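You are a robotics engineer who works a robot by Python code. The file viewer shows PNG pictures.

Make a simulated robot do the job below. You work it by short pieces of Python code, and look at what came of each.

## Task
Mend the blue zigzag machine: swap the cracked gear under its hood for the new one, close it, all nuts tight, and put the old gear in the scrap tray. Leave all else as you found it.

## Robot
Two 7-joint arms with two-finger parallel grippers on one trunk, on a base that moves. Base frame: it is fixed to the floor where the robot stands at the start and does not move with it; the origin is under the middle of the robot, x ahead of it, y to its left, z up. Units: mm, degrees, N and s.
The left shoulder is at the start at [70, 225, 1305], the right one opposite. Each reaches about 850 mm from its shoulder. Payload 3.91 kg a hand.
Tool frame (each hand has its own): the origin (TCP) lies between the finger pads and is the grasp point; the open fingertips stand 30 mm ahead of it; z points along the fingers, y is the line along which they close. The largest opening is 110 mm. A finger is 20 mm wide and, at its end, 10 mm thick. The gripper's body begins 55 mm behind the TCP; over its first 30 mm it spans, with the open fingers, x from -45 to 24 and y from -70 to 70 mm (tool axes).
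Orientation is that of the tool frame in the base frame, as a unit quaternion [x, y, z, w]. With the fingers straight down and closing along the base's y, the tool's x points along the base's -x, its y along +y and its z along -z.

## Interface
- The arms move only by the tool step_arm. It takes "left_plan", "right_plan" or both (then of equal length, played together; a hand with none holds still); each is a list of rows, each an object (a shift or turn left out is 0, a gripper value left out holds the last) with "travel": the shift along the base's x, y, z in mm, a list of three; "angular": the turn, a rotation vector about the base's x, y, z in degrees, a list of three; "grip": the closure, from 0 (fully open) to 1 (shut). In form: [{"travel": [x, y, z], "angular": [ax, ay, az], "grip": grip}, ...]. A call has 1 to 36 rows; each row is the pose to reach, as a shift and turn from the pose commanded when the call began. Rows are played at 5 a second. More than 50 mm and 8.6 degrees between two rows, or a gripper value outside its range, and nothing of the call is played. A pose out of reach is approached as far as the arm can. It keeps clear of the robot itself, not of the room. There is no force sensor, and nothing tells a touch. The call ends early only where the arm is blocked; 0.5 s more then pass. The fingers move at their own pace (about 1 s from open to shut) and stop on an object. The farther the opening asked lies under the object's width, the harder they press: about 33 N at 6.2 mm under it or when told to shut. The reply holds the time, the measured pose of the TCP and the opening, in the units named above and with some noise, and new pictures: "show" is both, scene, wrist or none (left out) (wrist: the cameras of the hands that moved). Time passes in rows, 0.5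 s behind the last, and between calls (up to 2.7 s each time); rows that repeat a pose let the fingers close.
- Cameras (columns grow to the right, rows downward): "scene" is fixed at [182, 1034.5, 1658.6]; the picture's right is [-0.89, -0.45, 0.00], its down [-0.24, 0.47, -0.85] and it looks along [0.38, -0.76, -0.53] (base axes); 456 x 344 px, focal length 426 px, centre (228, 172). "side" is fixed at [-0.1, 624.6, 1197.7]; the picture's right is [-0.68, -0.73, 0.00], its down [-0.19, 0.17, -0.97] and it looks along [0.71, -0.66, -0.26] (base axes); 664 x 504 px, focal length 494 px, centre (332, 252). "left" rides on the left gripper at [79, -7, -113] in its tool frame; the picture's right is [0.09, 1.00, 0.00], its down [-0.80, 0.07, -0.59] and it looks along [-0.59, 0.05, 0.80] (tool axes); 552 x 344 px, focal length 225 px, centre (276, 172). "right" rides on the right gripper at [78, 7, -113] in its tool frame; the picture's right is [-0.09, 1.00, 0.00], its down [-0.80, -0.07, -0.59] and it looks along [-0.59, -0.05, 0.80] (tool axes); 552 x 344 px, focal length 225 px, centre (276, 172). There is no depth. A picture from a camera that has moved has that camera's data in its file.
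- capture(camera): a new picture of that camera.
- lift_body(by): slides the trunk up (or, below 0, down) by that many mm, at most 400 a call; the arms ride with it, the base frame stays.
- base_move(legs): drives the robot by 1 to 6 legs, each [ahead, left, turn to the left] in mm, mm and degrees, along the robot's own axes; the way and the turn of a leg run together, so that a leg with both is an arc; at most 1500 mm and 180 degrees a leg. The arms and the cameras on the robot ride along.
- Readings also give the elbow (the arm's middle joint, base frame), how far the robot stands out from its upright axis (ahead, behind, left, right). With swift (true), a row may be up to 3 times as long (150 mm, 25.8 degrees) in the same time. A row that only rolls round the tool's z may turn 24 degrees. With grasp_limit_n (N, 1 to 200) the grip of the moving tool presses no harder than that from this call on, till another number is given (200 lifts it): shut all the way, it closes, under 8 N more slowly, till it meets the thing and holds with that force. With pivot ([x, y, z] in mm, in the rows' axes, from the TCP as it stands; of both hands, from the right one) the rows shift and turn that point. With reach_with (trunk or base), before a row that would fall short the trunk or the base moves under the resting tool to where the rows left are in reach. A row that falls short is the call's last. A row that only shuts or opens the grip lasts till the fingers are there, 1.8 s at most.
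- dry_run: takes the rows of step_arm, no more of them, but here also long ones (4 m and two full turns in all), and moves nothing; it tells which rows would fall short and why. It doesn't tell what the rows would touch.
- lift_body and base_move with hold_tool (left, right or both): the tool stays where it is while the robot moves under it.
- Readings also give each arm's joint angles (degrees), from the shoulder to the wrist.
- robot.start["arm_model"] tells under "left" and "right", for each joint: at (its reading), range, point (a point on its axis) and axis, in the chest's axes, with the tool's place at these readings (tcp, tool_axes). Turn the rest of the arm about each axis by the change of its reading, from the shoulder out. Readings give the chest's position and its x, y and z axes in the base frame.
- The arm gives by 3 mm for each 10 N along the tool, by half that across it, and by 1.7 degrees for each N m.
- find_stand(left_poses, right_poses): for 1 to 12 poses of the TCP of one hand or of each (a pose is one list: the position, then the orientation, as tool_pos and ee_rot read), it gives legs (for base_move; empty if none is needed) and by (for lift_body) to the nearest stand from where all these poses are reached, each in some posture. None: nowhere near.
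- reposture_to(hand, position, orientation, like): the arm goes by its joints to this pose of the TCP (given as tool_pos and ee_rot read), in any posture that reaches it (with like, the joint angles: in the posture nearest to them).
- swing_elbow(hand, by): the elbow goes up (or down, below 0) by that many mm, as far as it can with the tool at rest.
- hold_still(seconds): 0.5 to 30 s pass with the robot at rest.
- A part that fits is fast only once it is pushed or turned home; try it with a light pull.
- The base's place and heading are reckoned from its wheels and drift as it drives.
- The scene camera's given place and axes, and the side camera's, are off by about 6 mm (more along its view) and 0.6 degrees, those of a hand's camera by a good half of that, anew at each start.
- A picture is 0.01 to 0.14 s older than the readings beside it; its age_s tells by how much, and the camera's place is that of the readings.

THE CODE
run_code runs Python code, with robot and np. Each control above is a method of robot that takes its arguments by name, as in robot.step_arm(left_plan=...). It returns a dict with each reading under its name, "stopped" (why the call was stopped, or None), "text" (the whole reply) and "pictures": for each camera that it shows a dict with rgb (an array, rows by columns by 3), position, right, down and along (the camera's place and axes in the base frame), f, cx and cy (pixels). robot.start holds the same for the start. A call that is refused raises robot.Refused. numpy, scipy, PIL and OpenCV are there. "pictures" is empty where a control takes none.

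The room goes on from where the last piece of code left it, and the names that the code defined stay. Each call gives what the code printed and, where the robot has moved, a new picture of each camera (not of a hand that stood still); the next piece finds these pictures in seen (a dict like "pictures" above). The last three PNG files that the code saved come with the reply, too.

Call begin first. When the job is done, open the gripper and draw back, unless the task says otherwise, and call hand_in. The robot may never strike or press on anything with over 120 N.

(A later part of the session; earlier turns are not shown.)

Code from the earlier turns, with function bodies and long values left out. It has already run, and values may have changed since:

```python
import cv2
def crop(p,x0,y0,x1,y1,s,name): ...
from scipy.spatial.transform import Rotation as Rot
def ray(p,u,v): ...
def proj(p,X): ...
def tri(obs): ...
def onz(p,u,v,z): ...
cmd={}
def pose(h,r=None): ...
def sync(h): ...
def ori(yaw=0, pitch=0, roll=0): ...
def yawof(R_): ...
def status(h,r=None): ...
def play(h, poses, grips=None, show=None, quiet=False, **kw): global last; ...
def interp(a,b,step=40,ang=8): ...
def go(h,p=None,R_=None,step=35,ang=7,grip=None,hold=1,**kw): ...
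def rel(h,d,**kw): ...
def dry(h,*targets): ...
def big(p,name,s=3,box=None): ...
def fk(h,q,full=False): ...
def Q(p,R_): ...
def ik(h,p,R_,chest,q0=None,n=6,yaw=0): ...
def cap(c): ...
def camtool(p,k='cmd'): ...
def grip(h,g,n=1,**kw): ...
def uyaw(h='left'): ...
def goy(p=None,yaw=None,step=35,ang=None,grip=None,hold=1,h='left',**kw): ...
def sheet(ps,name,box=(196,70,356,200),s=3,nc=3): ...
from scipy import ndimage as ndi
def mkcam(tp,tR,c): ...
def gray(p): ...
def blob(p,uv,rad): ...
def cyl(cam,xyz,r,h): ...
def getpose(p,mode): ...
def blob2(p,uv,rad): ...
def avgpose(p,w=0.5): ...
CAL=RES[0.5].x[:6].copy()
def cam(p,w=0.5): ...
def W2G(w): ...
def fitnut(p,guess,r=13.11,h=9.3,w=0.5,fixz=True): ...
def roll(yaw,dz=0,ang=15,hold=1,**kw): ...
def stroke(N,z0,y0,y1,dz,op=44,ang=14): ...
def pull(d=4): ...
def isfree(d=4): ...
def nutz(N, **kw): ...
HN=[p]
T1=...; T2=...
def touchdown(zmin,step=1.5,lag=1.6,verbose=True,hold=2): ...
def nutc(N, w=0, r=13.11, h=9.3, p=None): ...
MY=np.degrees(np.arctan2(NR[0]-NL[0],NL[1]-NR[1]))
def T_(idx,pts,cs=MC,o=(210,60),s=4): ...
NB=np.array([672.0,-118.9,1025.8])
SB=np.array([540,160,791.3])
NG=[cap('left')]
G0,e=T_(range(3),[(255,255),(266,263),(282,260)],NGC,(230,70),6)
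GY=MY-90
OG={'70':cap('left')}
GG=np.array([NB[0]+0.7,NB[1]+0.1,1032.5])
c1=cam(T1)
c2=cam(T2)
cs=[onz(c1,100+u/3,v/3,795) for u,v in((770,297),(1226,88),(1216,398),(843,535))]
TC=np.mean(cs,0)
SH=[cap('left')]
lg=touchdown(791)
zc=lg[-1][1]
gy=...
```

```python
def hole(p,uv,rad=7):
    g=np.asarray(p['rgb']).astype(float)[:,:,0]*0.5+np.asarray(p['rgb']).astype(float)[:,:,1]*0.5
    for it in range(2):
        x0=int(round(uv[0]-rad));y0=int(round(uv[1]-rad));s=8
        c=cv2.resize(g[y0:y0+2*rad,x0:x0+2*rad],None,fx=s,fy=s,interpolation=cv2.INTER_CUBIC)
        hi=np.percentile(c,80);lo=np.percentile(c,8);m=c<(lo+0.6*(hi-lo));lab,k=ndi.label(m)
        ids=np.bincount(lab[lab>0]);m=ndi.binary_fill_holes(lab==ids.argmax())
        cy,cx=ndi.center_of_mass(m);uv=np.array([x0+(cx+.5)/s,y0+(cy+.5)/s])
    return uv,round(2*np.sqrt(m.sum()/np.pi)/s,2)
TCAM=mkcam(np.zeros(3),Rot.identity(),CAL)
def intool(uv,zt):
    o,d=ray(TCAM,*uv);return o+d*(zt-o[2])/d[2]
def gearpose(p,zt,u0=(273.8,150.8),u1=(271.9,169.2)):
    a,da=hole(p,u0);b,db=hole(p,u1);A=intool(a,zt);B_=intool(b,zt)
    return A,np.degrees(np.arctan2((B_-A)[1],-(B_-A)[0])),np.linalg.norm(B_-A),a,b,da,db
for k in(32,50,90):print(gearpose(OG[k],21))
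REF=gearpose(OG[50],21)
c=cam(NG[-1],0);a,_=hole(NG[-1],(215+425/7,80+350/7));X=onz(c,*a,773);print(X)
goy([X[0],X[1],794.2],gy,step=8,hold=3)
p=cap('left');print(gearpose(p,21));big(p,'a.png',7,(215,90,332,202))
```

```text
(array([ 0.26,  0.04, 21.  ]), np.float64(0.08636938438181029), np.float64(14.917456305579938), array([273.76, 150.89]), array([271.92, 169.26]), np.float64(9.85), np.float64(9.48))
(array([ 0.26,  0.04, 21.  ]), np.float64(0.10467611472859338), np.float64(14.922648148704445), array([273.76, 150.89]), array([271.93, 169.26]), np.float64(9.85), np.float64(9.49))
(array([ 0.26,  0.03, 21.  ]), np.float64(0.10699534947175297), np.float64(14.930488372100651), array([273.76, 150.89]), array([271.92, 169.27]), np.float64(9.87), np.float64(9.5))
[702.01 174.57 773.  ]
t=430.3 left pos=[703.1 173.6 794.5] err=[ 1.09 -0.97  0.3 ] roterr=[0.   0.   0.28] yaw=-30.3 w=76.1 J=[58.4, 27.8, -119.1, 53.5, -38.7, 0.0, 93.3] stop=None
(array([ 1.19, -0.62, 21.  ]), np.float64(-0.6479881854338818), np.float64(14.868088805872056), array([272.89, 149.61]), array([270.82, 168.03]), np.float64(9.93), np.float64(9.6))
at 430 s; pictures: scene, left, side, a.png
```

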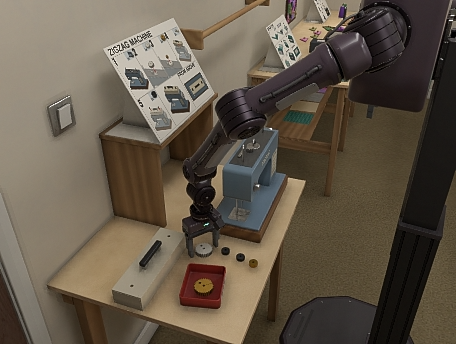

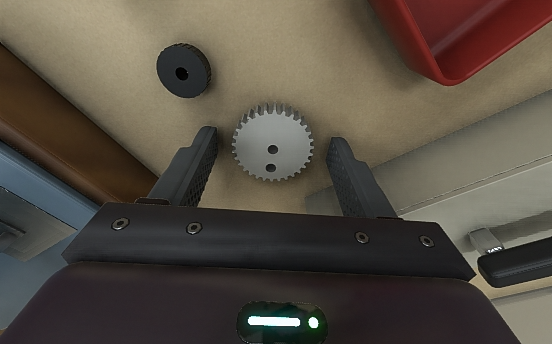

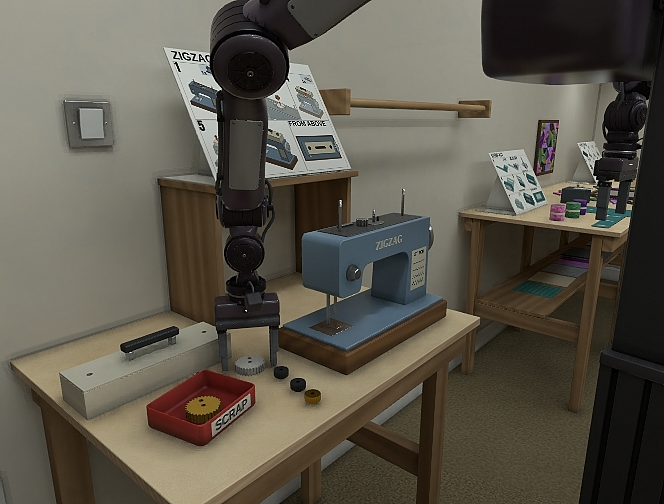

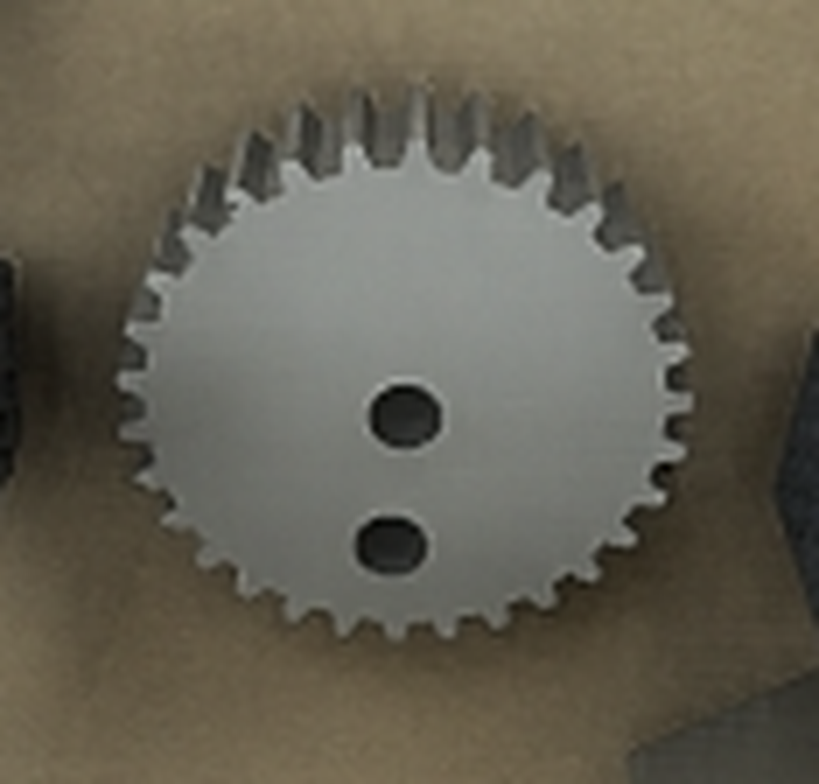

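```python
d=cmd['left'][1].apply([0.7,-0.65,0.4])
goy(cmd['left'][0]+d,gy-0.75,hold=3,quiet=True)
print(gearpose(cap('left'),21))
grip('left',1,2,grasp_limit_n=25)
print(gearpose(cap('left'),21))
rel('left',[0,0,60],step=10,hold=2)
p=cap('left');NEW=gearpose(p,21);print(NEW)
ok=goy([690,170,1000],GY,hold=0,quiet=True) and goy([670,140,1125],GY,hold=0,quiet=True) and goy(GG+[0,0,90],GY,hold=3)
NP={90:cap('left')};print(gearpose(NP[90],21))
goy(GG+[0,0,50],GY,step=10,hold=3);NP[50]=cap('left')
goy(GG+[0,0,32],GY,step=6,hold=3);NP[32]=cap('left')
sheet([OG[90],OG[50],OG[32],NP[90],NP[50],NP[32]],'a.png',box=(224,40,324,190),s=4,nc=3)
```

```text
(array([-0.5 , -0.21, 21.  ]), np.float64(0.13657080311711825), np.float64(15.03338917770728), array([273.28, 151.86]), array([271.48, 170.25]), np.float64(9.91), np.float64(9.61))
t=433.0 left pos=[703.4 174.6 794.2] err=[2.33 0.23 0.4 ] roterr=[-0.08  0.14  0.34] yaw=-31.0 w=47.8 J=[58.3, 27.7, -119.2, 53.3, -38.5, 0.2, 92.5] stop=None
(array([-0.01,  0.09, 21.  ]), np.float64(0.21322724027836096), np.float64(14.93846259054759), array([273.81, 151.26]), array([272.01, 169.61]), np.float64(9.94), np.float64(9.59))
t=434.7 left pos=[702.6 174.2 854.5] err=[ 1.53 -0.17  0.7 ] roterr=[-0.08  0.14  0.34] yaw=-31.0 w=47.8 J=[66.7, 35.8, -118.8, 69.4, -44.0, -4.1, 95.9] stop=None
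(array([-0.02,  0.1 , 21.  ]), np.float64(0.13762230343418821), np.float64(14.957170194949077), array([273.82, 151.26]), array([271.99, 169.64]), np.float64(9.98), np.float64(9.64))
t=440.9 left pos=[ 674.1 -117.  1122.6] err=[1.4 1.8 0.1] roterr=[-0.09  0.24  0.08] yaw=-83.4 w=47.8 J=[101.3, 6.7, -111.8, 94.4, -68.5, 9.8, 94.1] stop=None
(array([ 0.02,  0.11, 21.  ]), np.float64(0.17095508057488598), np.float64(14.949359659326419), array([273.83, 151.22]), array([272.02, 169.59]), np.float64(9.84), np.float64(9.51))
t=442.3 left pos=[ 674.  -119.4 1082.6] err=[ 1.3 -0.6  0.1] roterr=[-0.09  0.24  0.08] yaw=-83.4 w=47.8 J=[96.7, 5.1, -114.6, 91.3, -65.7, 6.3, 92.8] stop=None
t=443.6 left pos=[ 674.  -118.6 1064.6] err=[1.3 0.2 0.1] roterr=[-0.01  0.16  0.08] yaw=-83.4 w=47.8 J=[94.8, 4.6, -115.8, 89.8, -64.4, 4.9, 92.0] stop=None
at 444 s; pictures: scene, left, side, a.png
```

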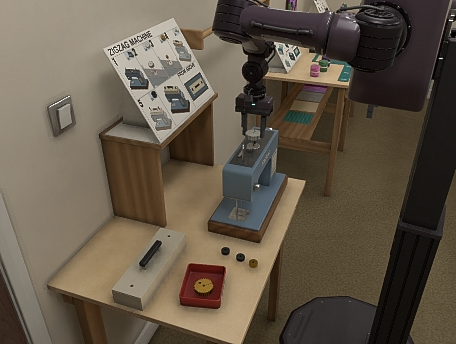

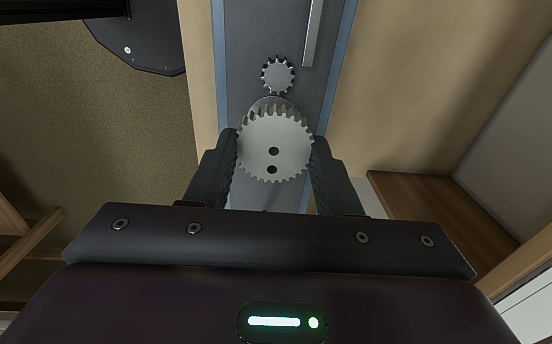

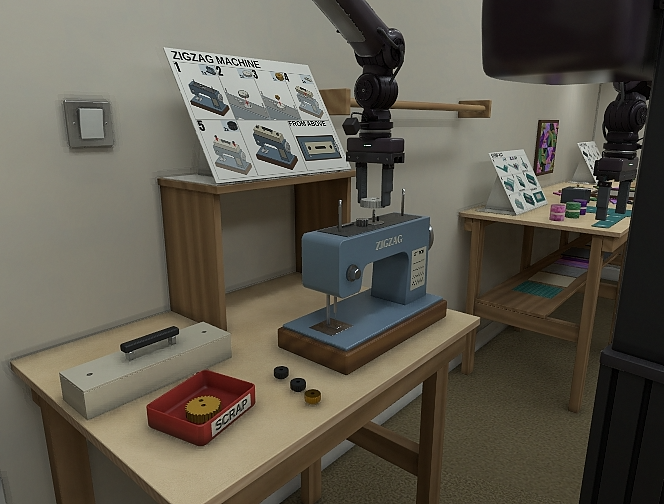

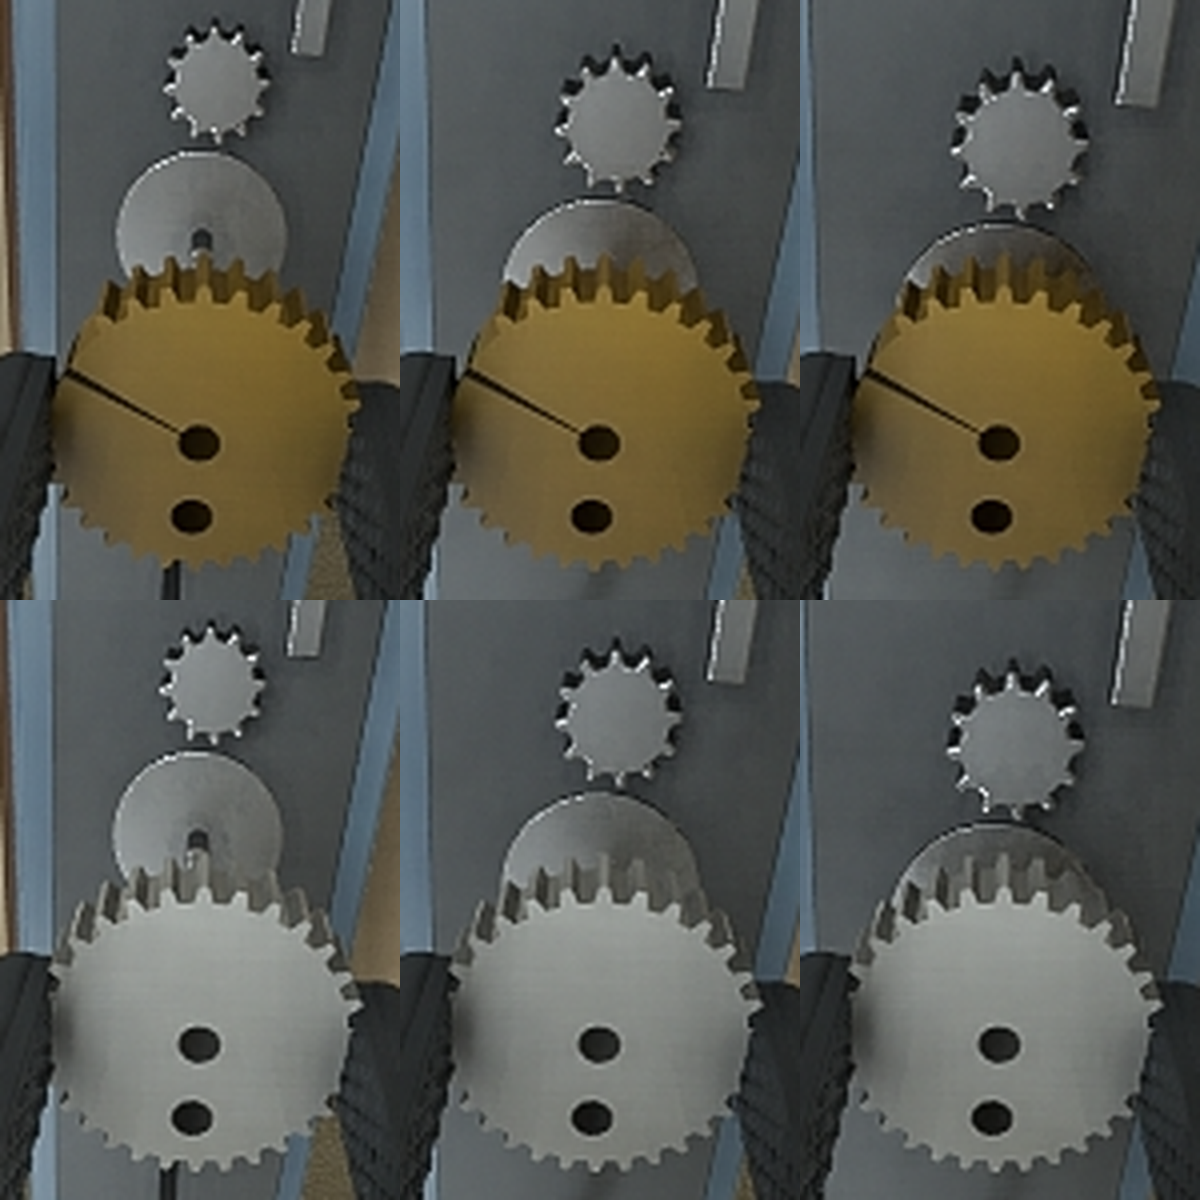

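```python
goy(GG+[-0.5,0,29],GY,step=3,hold=2)
lg=touchdown(GG[2]+14,step=1.5)
p=cap('left');sheet([OG[20],OG[10],p],'a.png',box=(224,50,324,190),s=5,nc=3);print(gearpose(p,21))
```

```text
t=444.6 left pos=[ 672.7 -118.8 1061.6] err=[0.5 0.  0.1] roterr=[-0.09  0.24  0.08] yaw=-83.4 w=47.8 J=[94.4, 4.6, -116.0, 89.7, -64.2, 4.6, 92.0] stop=None
[(np.float64(1060.0), np.float64(1059.7)), (np.float64(1058.5), np.float64(1058.1)), (np.float64(1057.0), np.float64(1057.1)), (np.float64(1055.5), np.float64(1054.9)), (np.float64(1054.0), np.float64(1053.3)), (np.float64(1052.5), np.float64(1052.6)), (np.float64(1051.0), np.float64(1050.5)), (np.float64(1049.5), np.float64(1048.7)), (np.float64(1048.0), np.float64(1048.4)), (np.float64(1046.5), np.float64(1046.1))]
(array([ 0.03,  0.09, 21.  ]), np.float64(0.30914242922096796), np.float64(14.963215720416922), array([273.81, 151.21]), array([272.04, 169.6 ]), np.float64(9.88), np.float64(9.48))
at 452 s; pictures: scene, left, side, a.png
```

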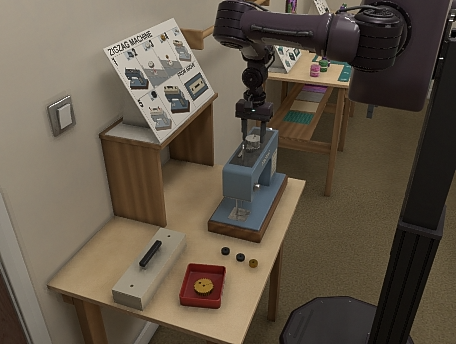

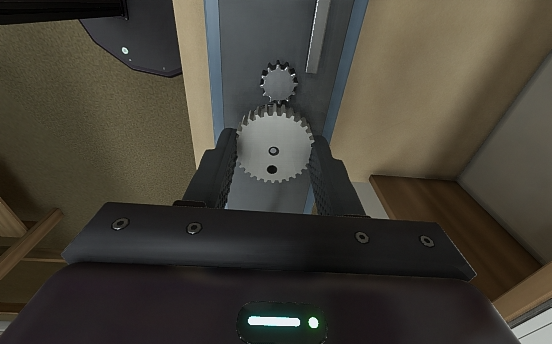

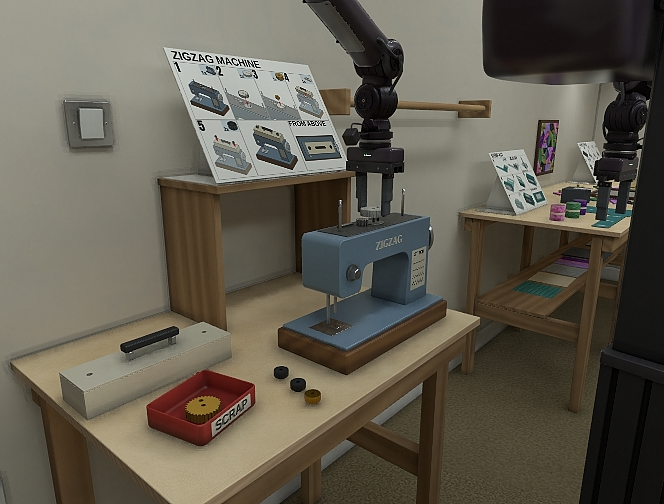

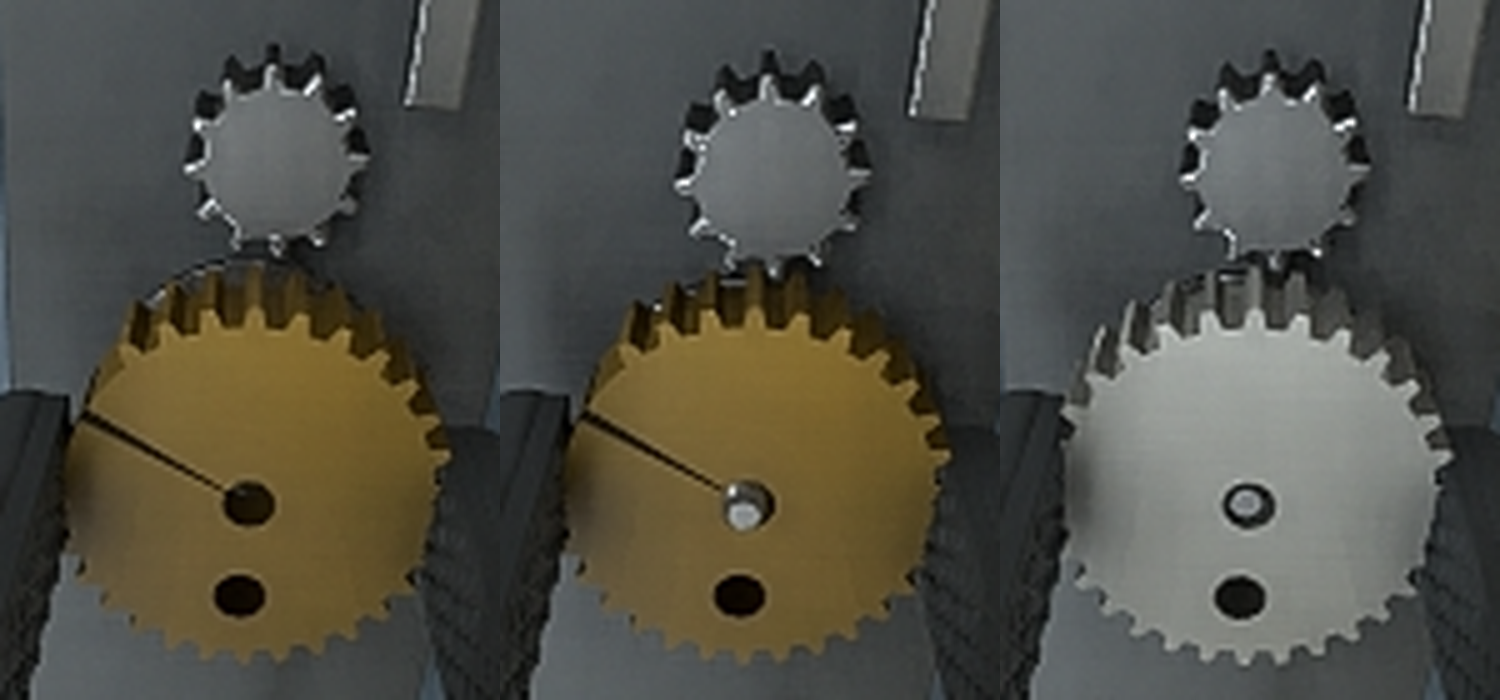

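```python
lg=touchdown(GG[2]-4,step=1.5)
p=cap('left');sheet([OG[0],p],'a.png',box=(224,50,324,190),s=6,nc=2);print(gearpose(p,21)[1])
```

```text
[(np.float64(1045.0), np.float64(1046.0)), (np.float64(1043.5), np.float64(1046.0)), (np.float64(1042.0), np.float64(1045.9))]
0.28492855520450255
at 454 s; pictures: scene, side, a.png
```

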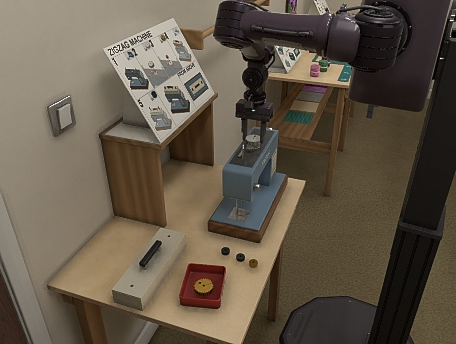

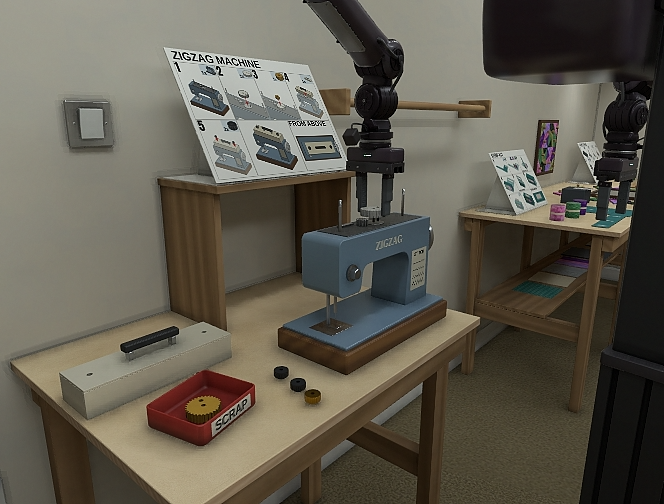

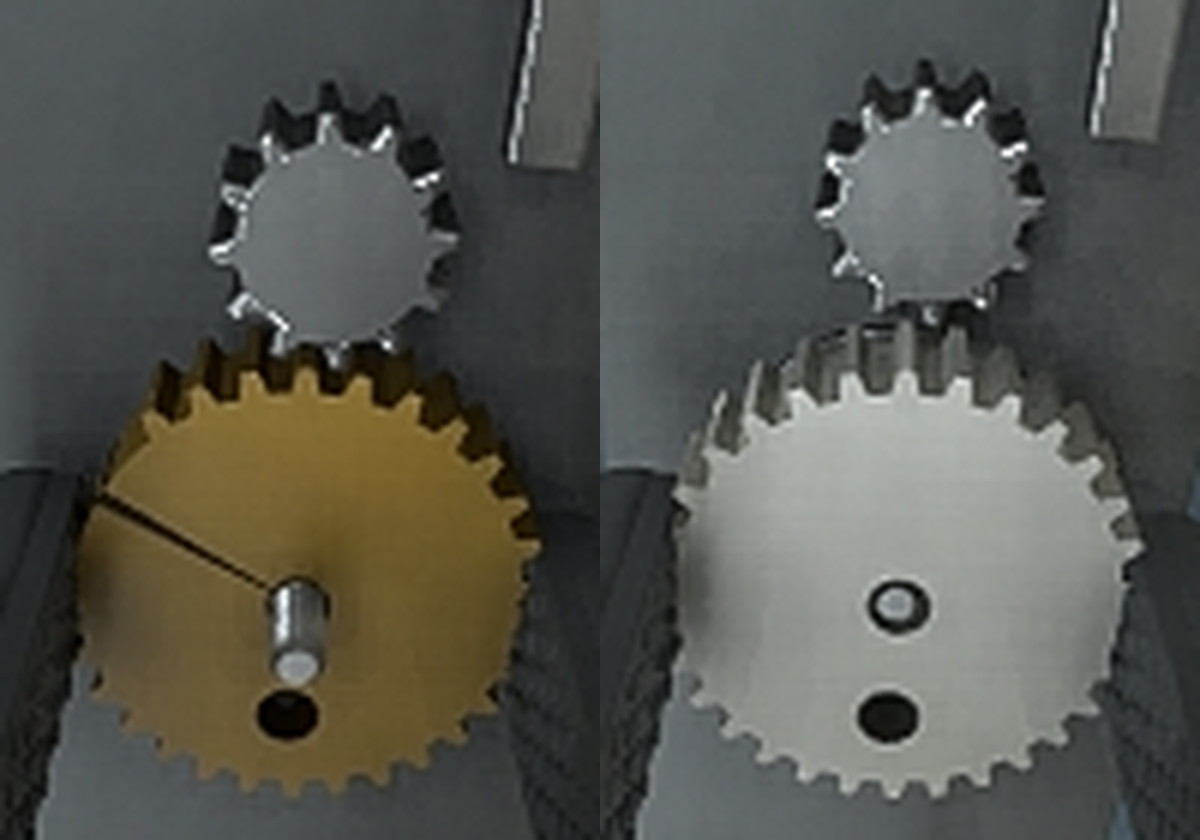

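```python
goy(GG+[-0.5,0,16],GY,step=2,hold=1,quiet=True)
goy(GG+[-0.8,-1.0,16],GY,hold=2)
a=cap('left')
lg=touchdown(GG[2]-4,step=1.5)
p=cap('left');sheet([OG[0],a,p],'a.png',box=(224,50,324,190),s=5,nc=3)
```

```text
t=456.0 left pos=[ 671.5 -119.6 1049.9] err=[-0.4  0.2  1.4] roterr=[0.07 0.25 0.08] yaw=-83.4 w=47.8 J=[92.7, 3.8, -116.6, 88.1, -63.6, 3.7, 91.3] stop=None
[(np.float64(1047.0), np.float64(1046.0)), (np.float64(1045.5), np.float64(1045.6)), (np.float64(1044.0), np.float64(1045.6))]
at 458 s; pictures: scene, side, a.png
```

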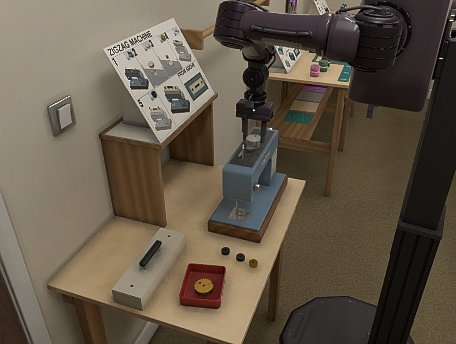

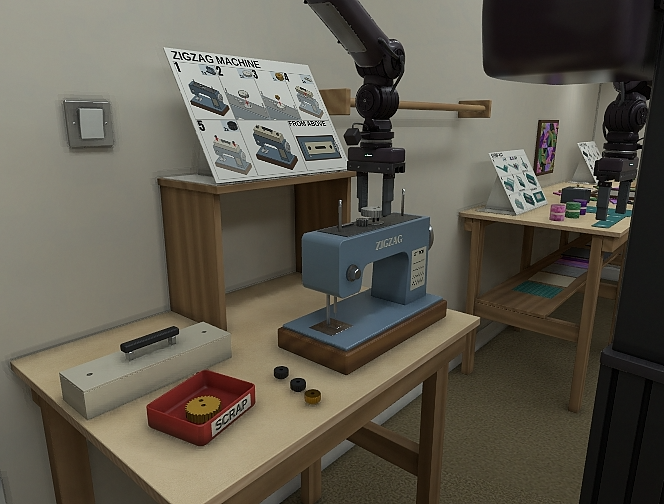

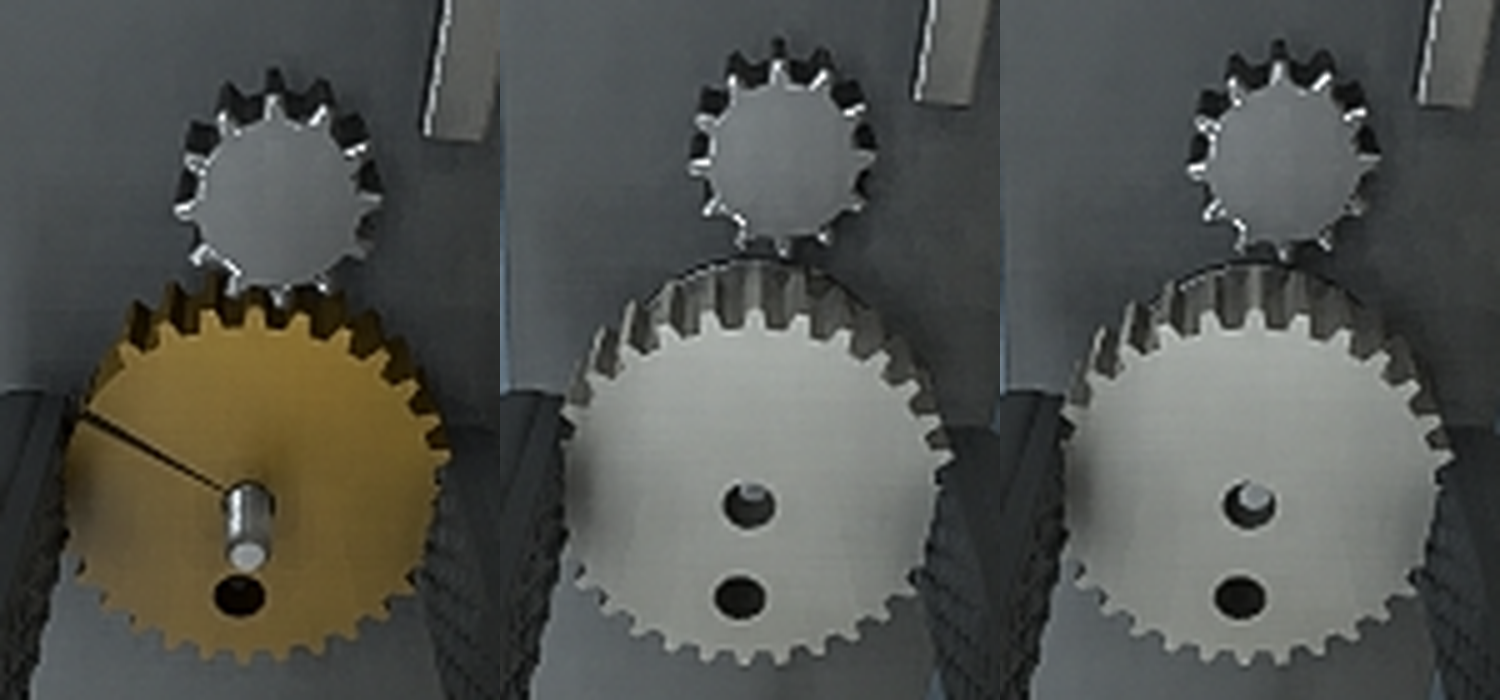

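```python
def spiral(c,rmax,n=30,turns=3,yaw=None,dyaw=0,**kw):
    yaw=uyaw() if yaw is None else yaw;ps=[]
    for k in range(n):
        t=k/(n-1);r=rmax*np.sin(np.pi*t)**0.8 if 0<t<1 else 0;a=2*np.pi*turns*t
        ps.append((np.array(c)+[r*np.cos(a),r*np.sin(a),0],ori(yaw+dyaw*np.sin(2*np.pi*2*t))))
    ps+=[(np.array(c,float),ori(yaw))]*2
    return play('left',ps,**kw)
goy(GG+[-0.6,-0.4,14.5],GY,step=2,hold=2)
a=cap('left')
goy(GG+[-0.6,-0.4,11.5],GY,step=1,hold=2)
b=cap('left')
spiral(GG+[-0.6,-0.4,11.5],1.0)
p=cap('left');sheet([a,b,p],'a.png',box=(244,110,304,180),s=9,nc=3)
```

```text
t=459.0 left pos=[ 671.7 -119.1 1046.5] err=[-0.4  0.1 -0.5] roterr=[-0.02  0.32  0.08] yaw=-83.4 w=47.8 J=[92.4, 3.8, -116.7, 88.0, -63.5, 3.5, 91.1] stop=None
t=460.1 left pos=[ 673.3 -119.3 1043.5] err=[ 1.2 -0.1 -0.5] roterr=[0.07 0.25 0.16] yaw=-83.3 w=47.8 J=[92.0, 3.6, -116.9, 87.4, -63.3, 3.3, 90.9] stop=None
t=466.6 left pos=[ 672.3 -119.2 1043.1] err=[ 0.2  0.  -0.9] roterr=[0.07 0.25 0.08] yaw=-83.4 w=47.8 J=[91.9, 3.8, -116.7, 87.6, -63.4, 3.1, 90.9] stop=None
at 467 s; pictures: scene, side, a.png
```

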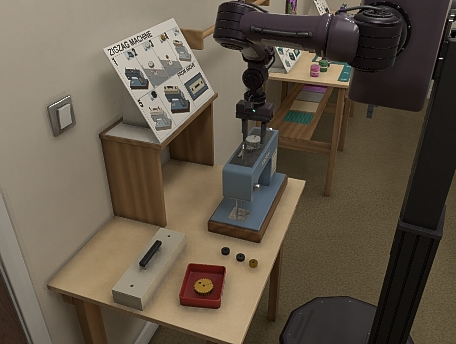

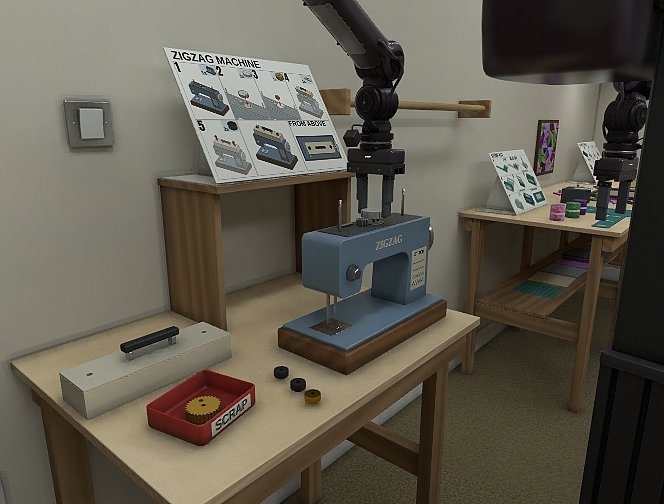

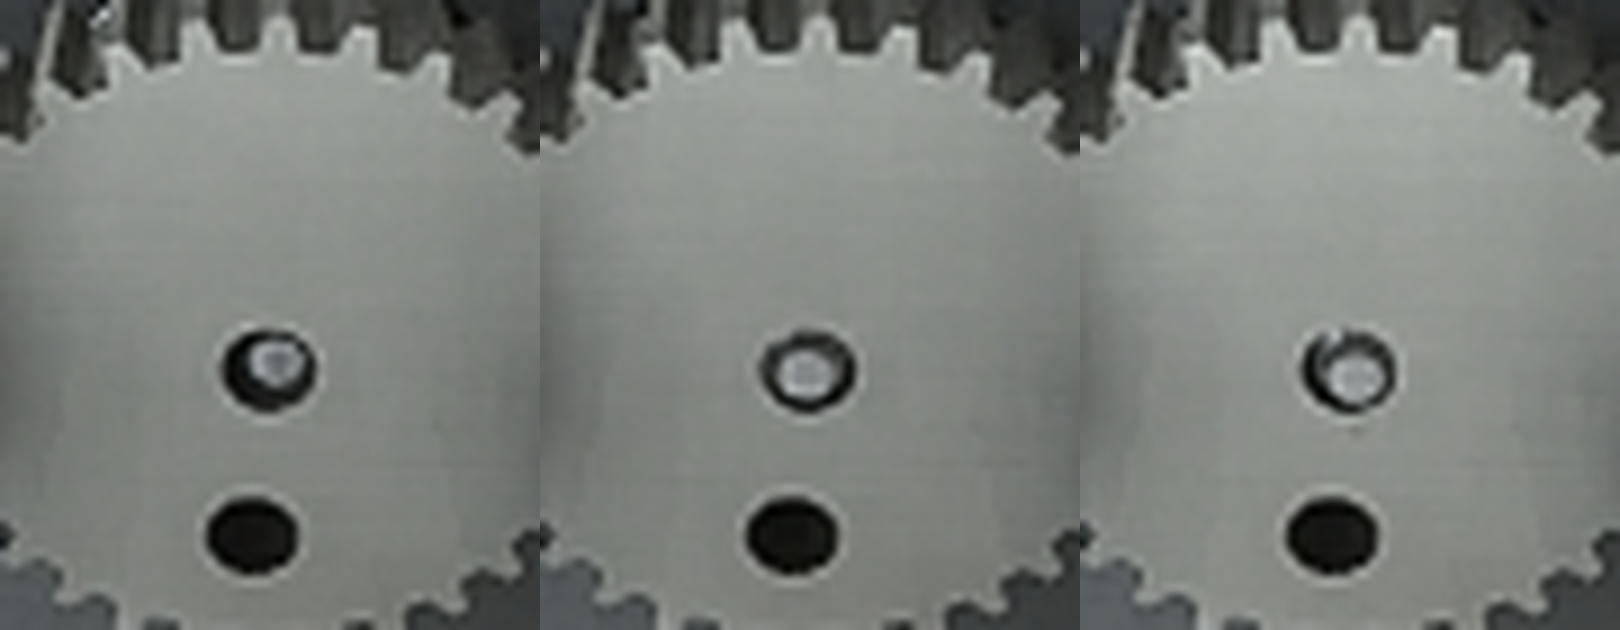

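```python
lg=touchdown(GG[2]-4,step=1.5)
p=cap('left');sheet([OG[0],p],'a.png',box=(224,50,324,190),s=6,nc=2)
```

```text
[(np.float64(1042.5), np.float64(1043.0)), (np.float64(1041.0), np.float64(1040.7)), (np.float64(1039.5), np.float64(1040.7)), (np.float64(1038.0), np.float64(1037.9)), (np.float64(1036.5), np.float64(1036.3)), (np.float64(1035.0), np.float64(1034.9)), (np.float64(1033.5), np.float64(1034.0)), (np.float64(1032.0), np.float64(1032.7)), (np.float64(1030.5), np.float64(1032.7))]
at 473 s; pictures: scene, left, side, a.png
```

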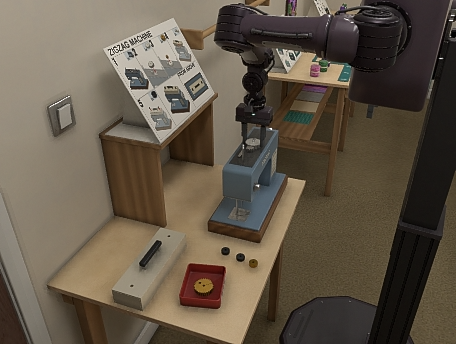

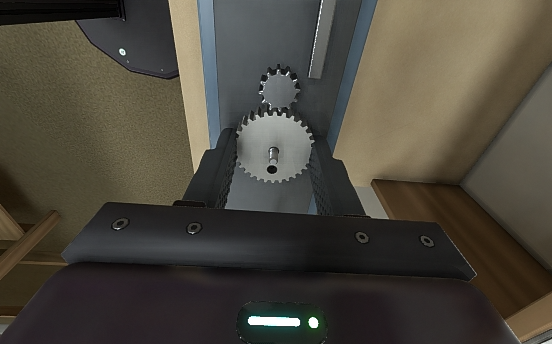

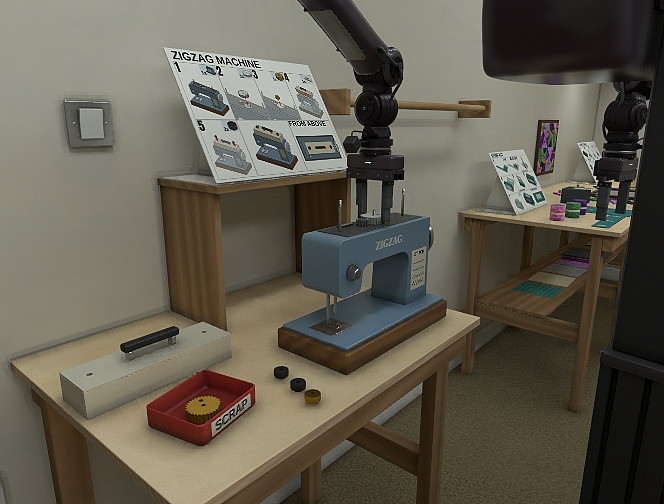

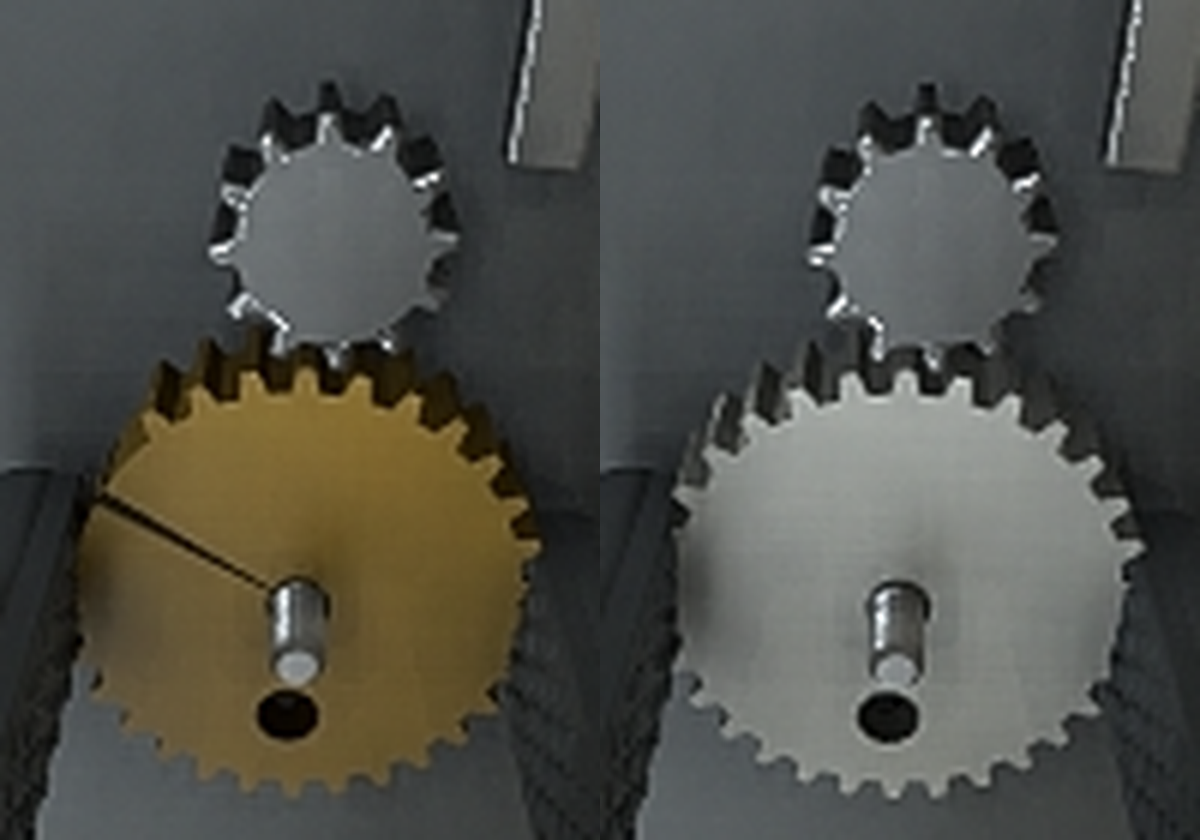

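```python
goy(GG+[-0.6,-0.4,-0.7],GY,hold=1,quiet=True)
grip('left',W2G(76),1)
goy(GG+[0,0,37.5],GY,step=8,hold=2,quiet=True);a=cap('left')
sheet([OG['70'],a],'b.png',box=(210,70,340,190),s=6,nc=2)
ok=goy([GG[0],GG[1],1125],GY,hold=0,quiet=True) and goy([630,160,1125],-25,hold=0,quiet=True,grip=W2G(50)) and goy([540,160,900],-15,hold=0,quiet=True) and goy([540,160,820],-15,step=20,hold=1,quiet=True) and goy(SB+[0,0,0.7],-15,step=8,hold=3)
p=cap('left');sheet([HN[2],p],'a.png',box=(230,105,320,190),s=8,nc=2)
print(hole(HN[2],(273.7,154)),hole(p,(273.7,154)))
```

```text
t=474.6 left pos=[ 672.5 -118.3 1031.6] err=[ 0.4  0.9 -0.2] roterr=[0.14 0.33 0.16] yaw=-83.3 w=76.1 J=[90.5, 3.3, -117.5, 86.3, -62.6, 2.3, 90.3] stop=None
t=484.1 left pos=[538.4 161.6 793.2] err=[-1.6  1.6  1.2] roterr=[-0.07  0.36  0.3 ] yaw=-14.7 w=50.0 J=[53.2, 44.4, -121.7, 86.3, -29.9, -21.9, 112.7] stop=None
(array([273.76, 154.21]), np.float64(9.48)) (array([274.04, 155.73]), np.float64(9.46))
at 484 s; pictures: scene, left, side, b.png, a.png
```

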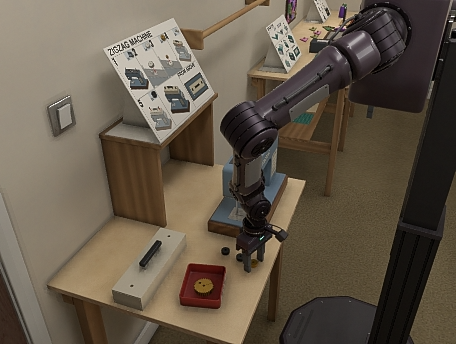

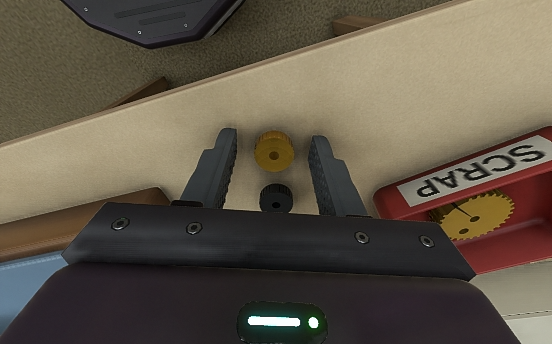

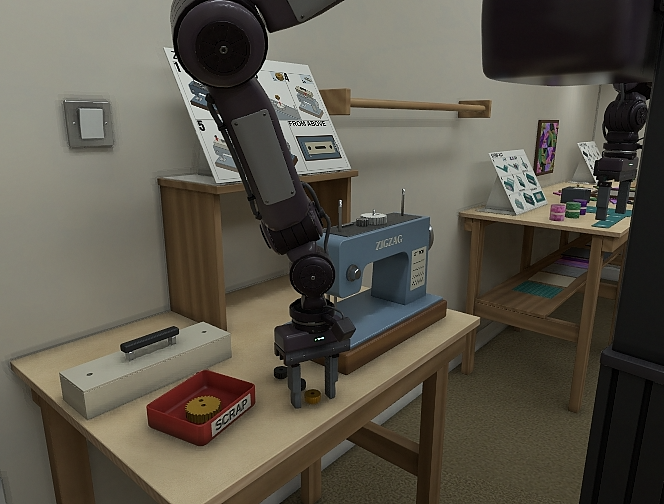

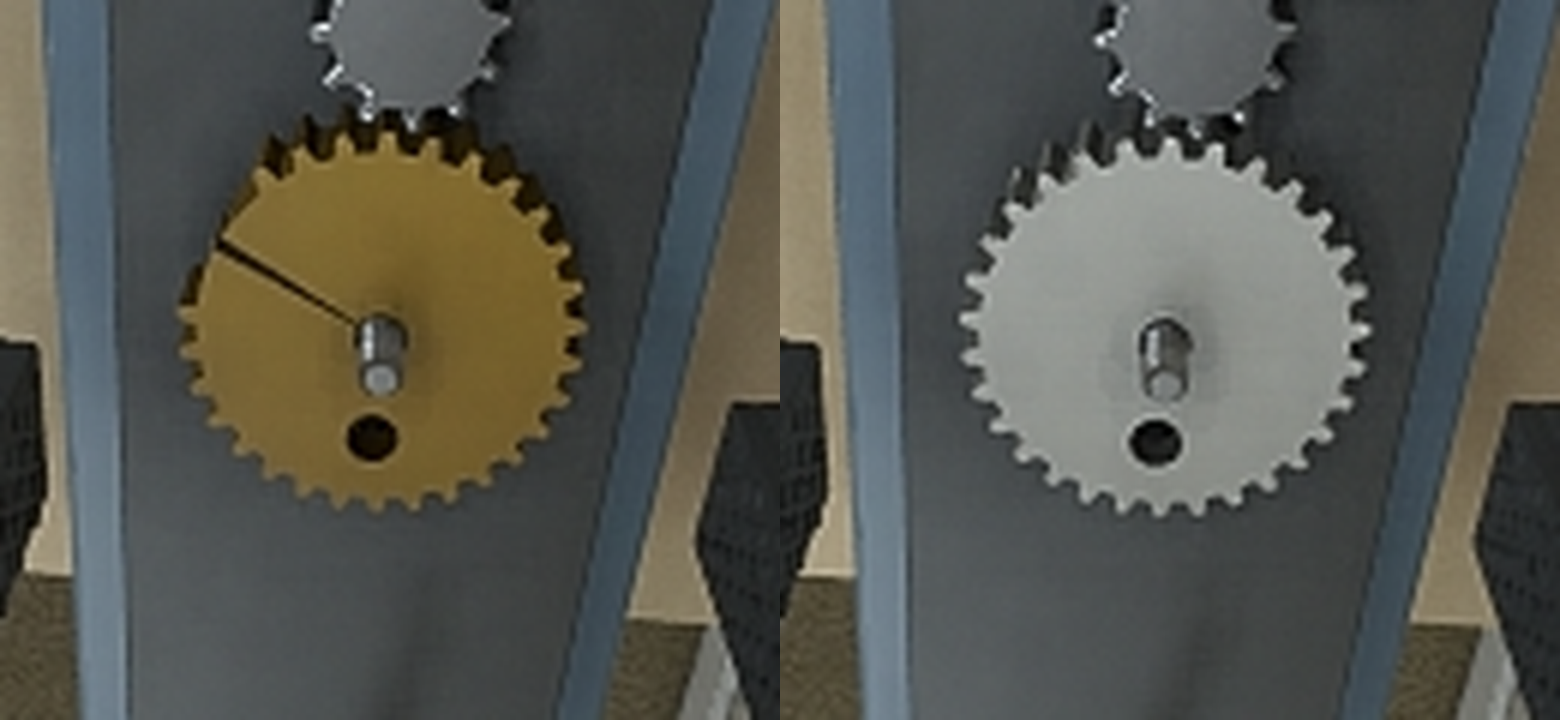

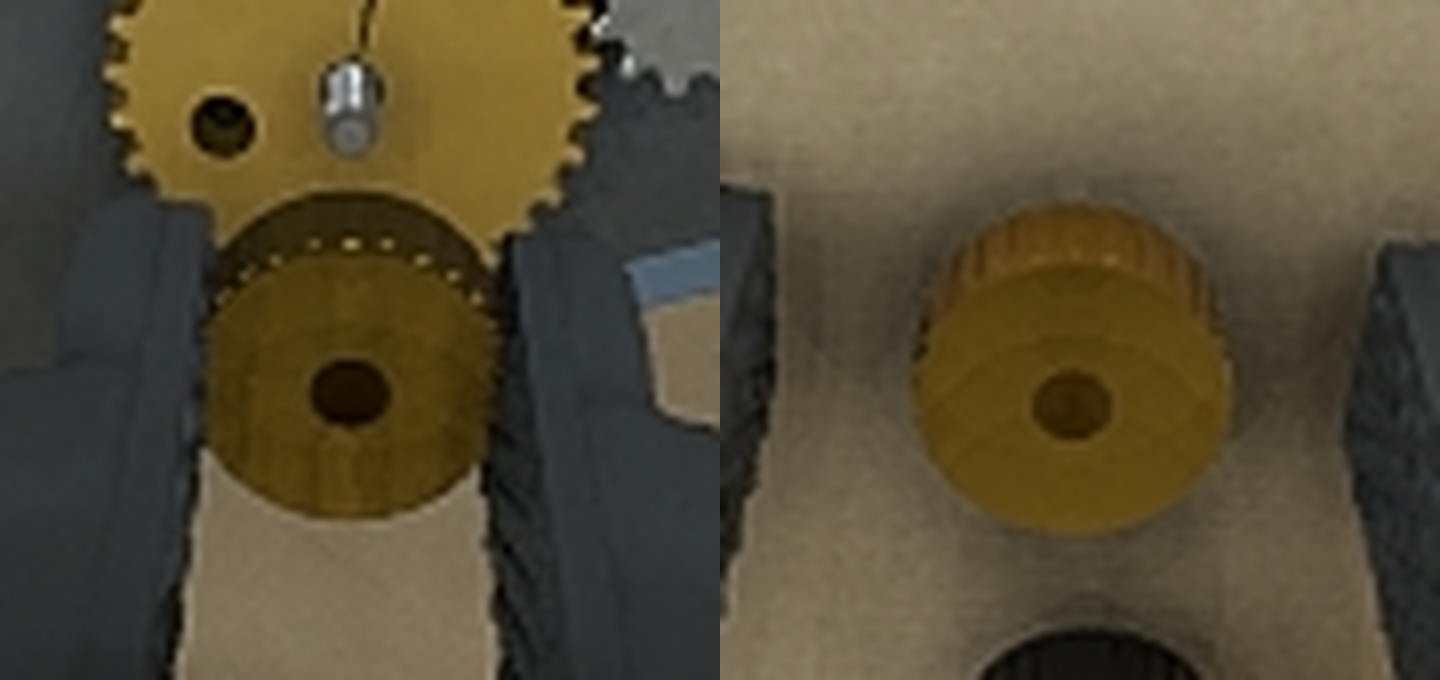

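```python
def center_nut(ref,zt=18.7,n=3,tol=0.35):
    for i in range(n):
        p=cap('left');uv,_=hole(p,ref);d=intool(uv,zt)-intool(ref,zt);print(uv,d)
        if np.hypot(d[0],d[1])<tol:break
        rel('left',cmd['left'][1].apply([d[0]*0.8,d[1]*0.8,0]),hold=2,quiet=True)
center_nut(np.array([273.76,153.9]))
grip('left',1,2,grasp_limit_n=200)
rel('left',[0,0,40],step=10,hold=1,quiet=True);print(hole(cap('left'),(273.7,154)))
ok=goy([560,160,950],-15,hold=0,quiet=True) and goy([630,160,1125],-25,hold=0,quiet=True) and goy([670,-110,1125],-25,hold=0,quiet=True) and goy([NB[0],NB[1],1093],-15,step=12,hold=3)
p=cap('left');sheet([HN[2],p],'a.png',box=(230,80,320,185),s=8,nc=2)
```

```text
[274.03 155.73] [-1.39  0.3   0.  ]
[273.65 153.87] [ 0.01 -0.07  0.  ]
t=486.2 left pos=[541.  162.  791.5] err=[-0.13  2.05 -0.5 ] roterr=[-0.05  0.47  0.18] yaw=-14.8 w=23.3 J=[53.2, 44.2, -121.4, 85.9, -30.3, -21.6, 112.7] stop=None
(array([273.81, 154.71]), np.float64(9.61))
t=494.6 left pos=[ 672.4 -119.5 1092.8] err=[ 0.4 -0.6 -0.2] roterr=[-0.18  0.37  0.07] yaw=-14.9 w=23.3 J=[93.7, 7.0, -108.8, 91.2, -71.3, 3.6, 159.3] stop=None
at 495 s; pictures: scene, left, side, a.png
```

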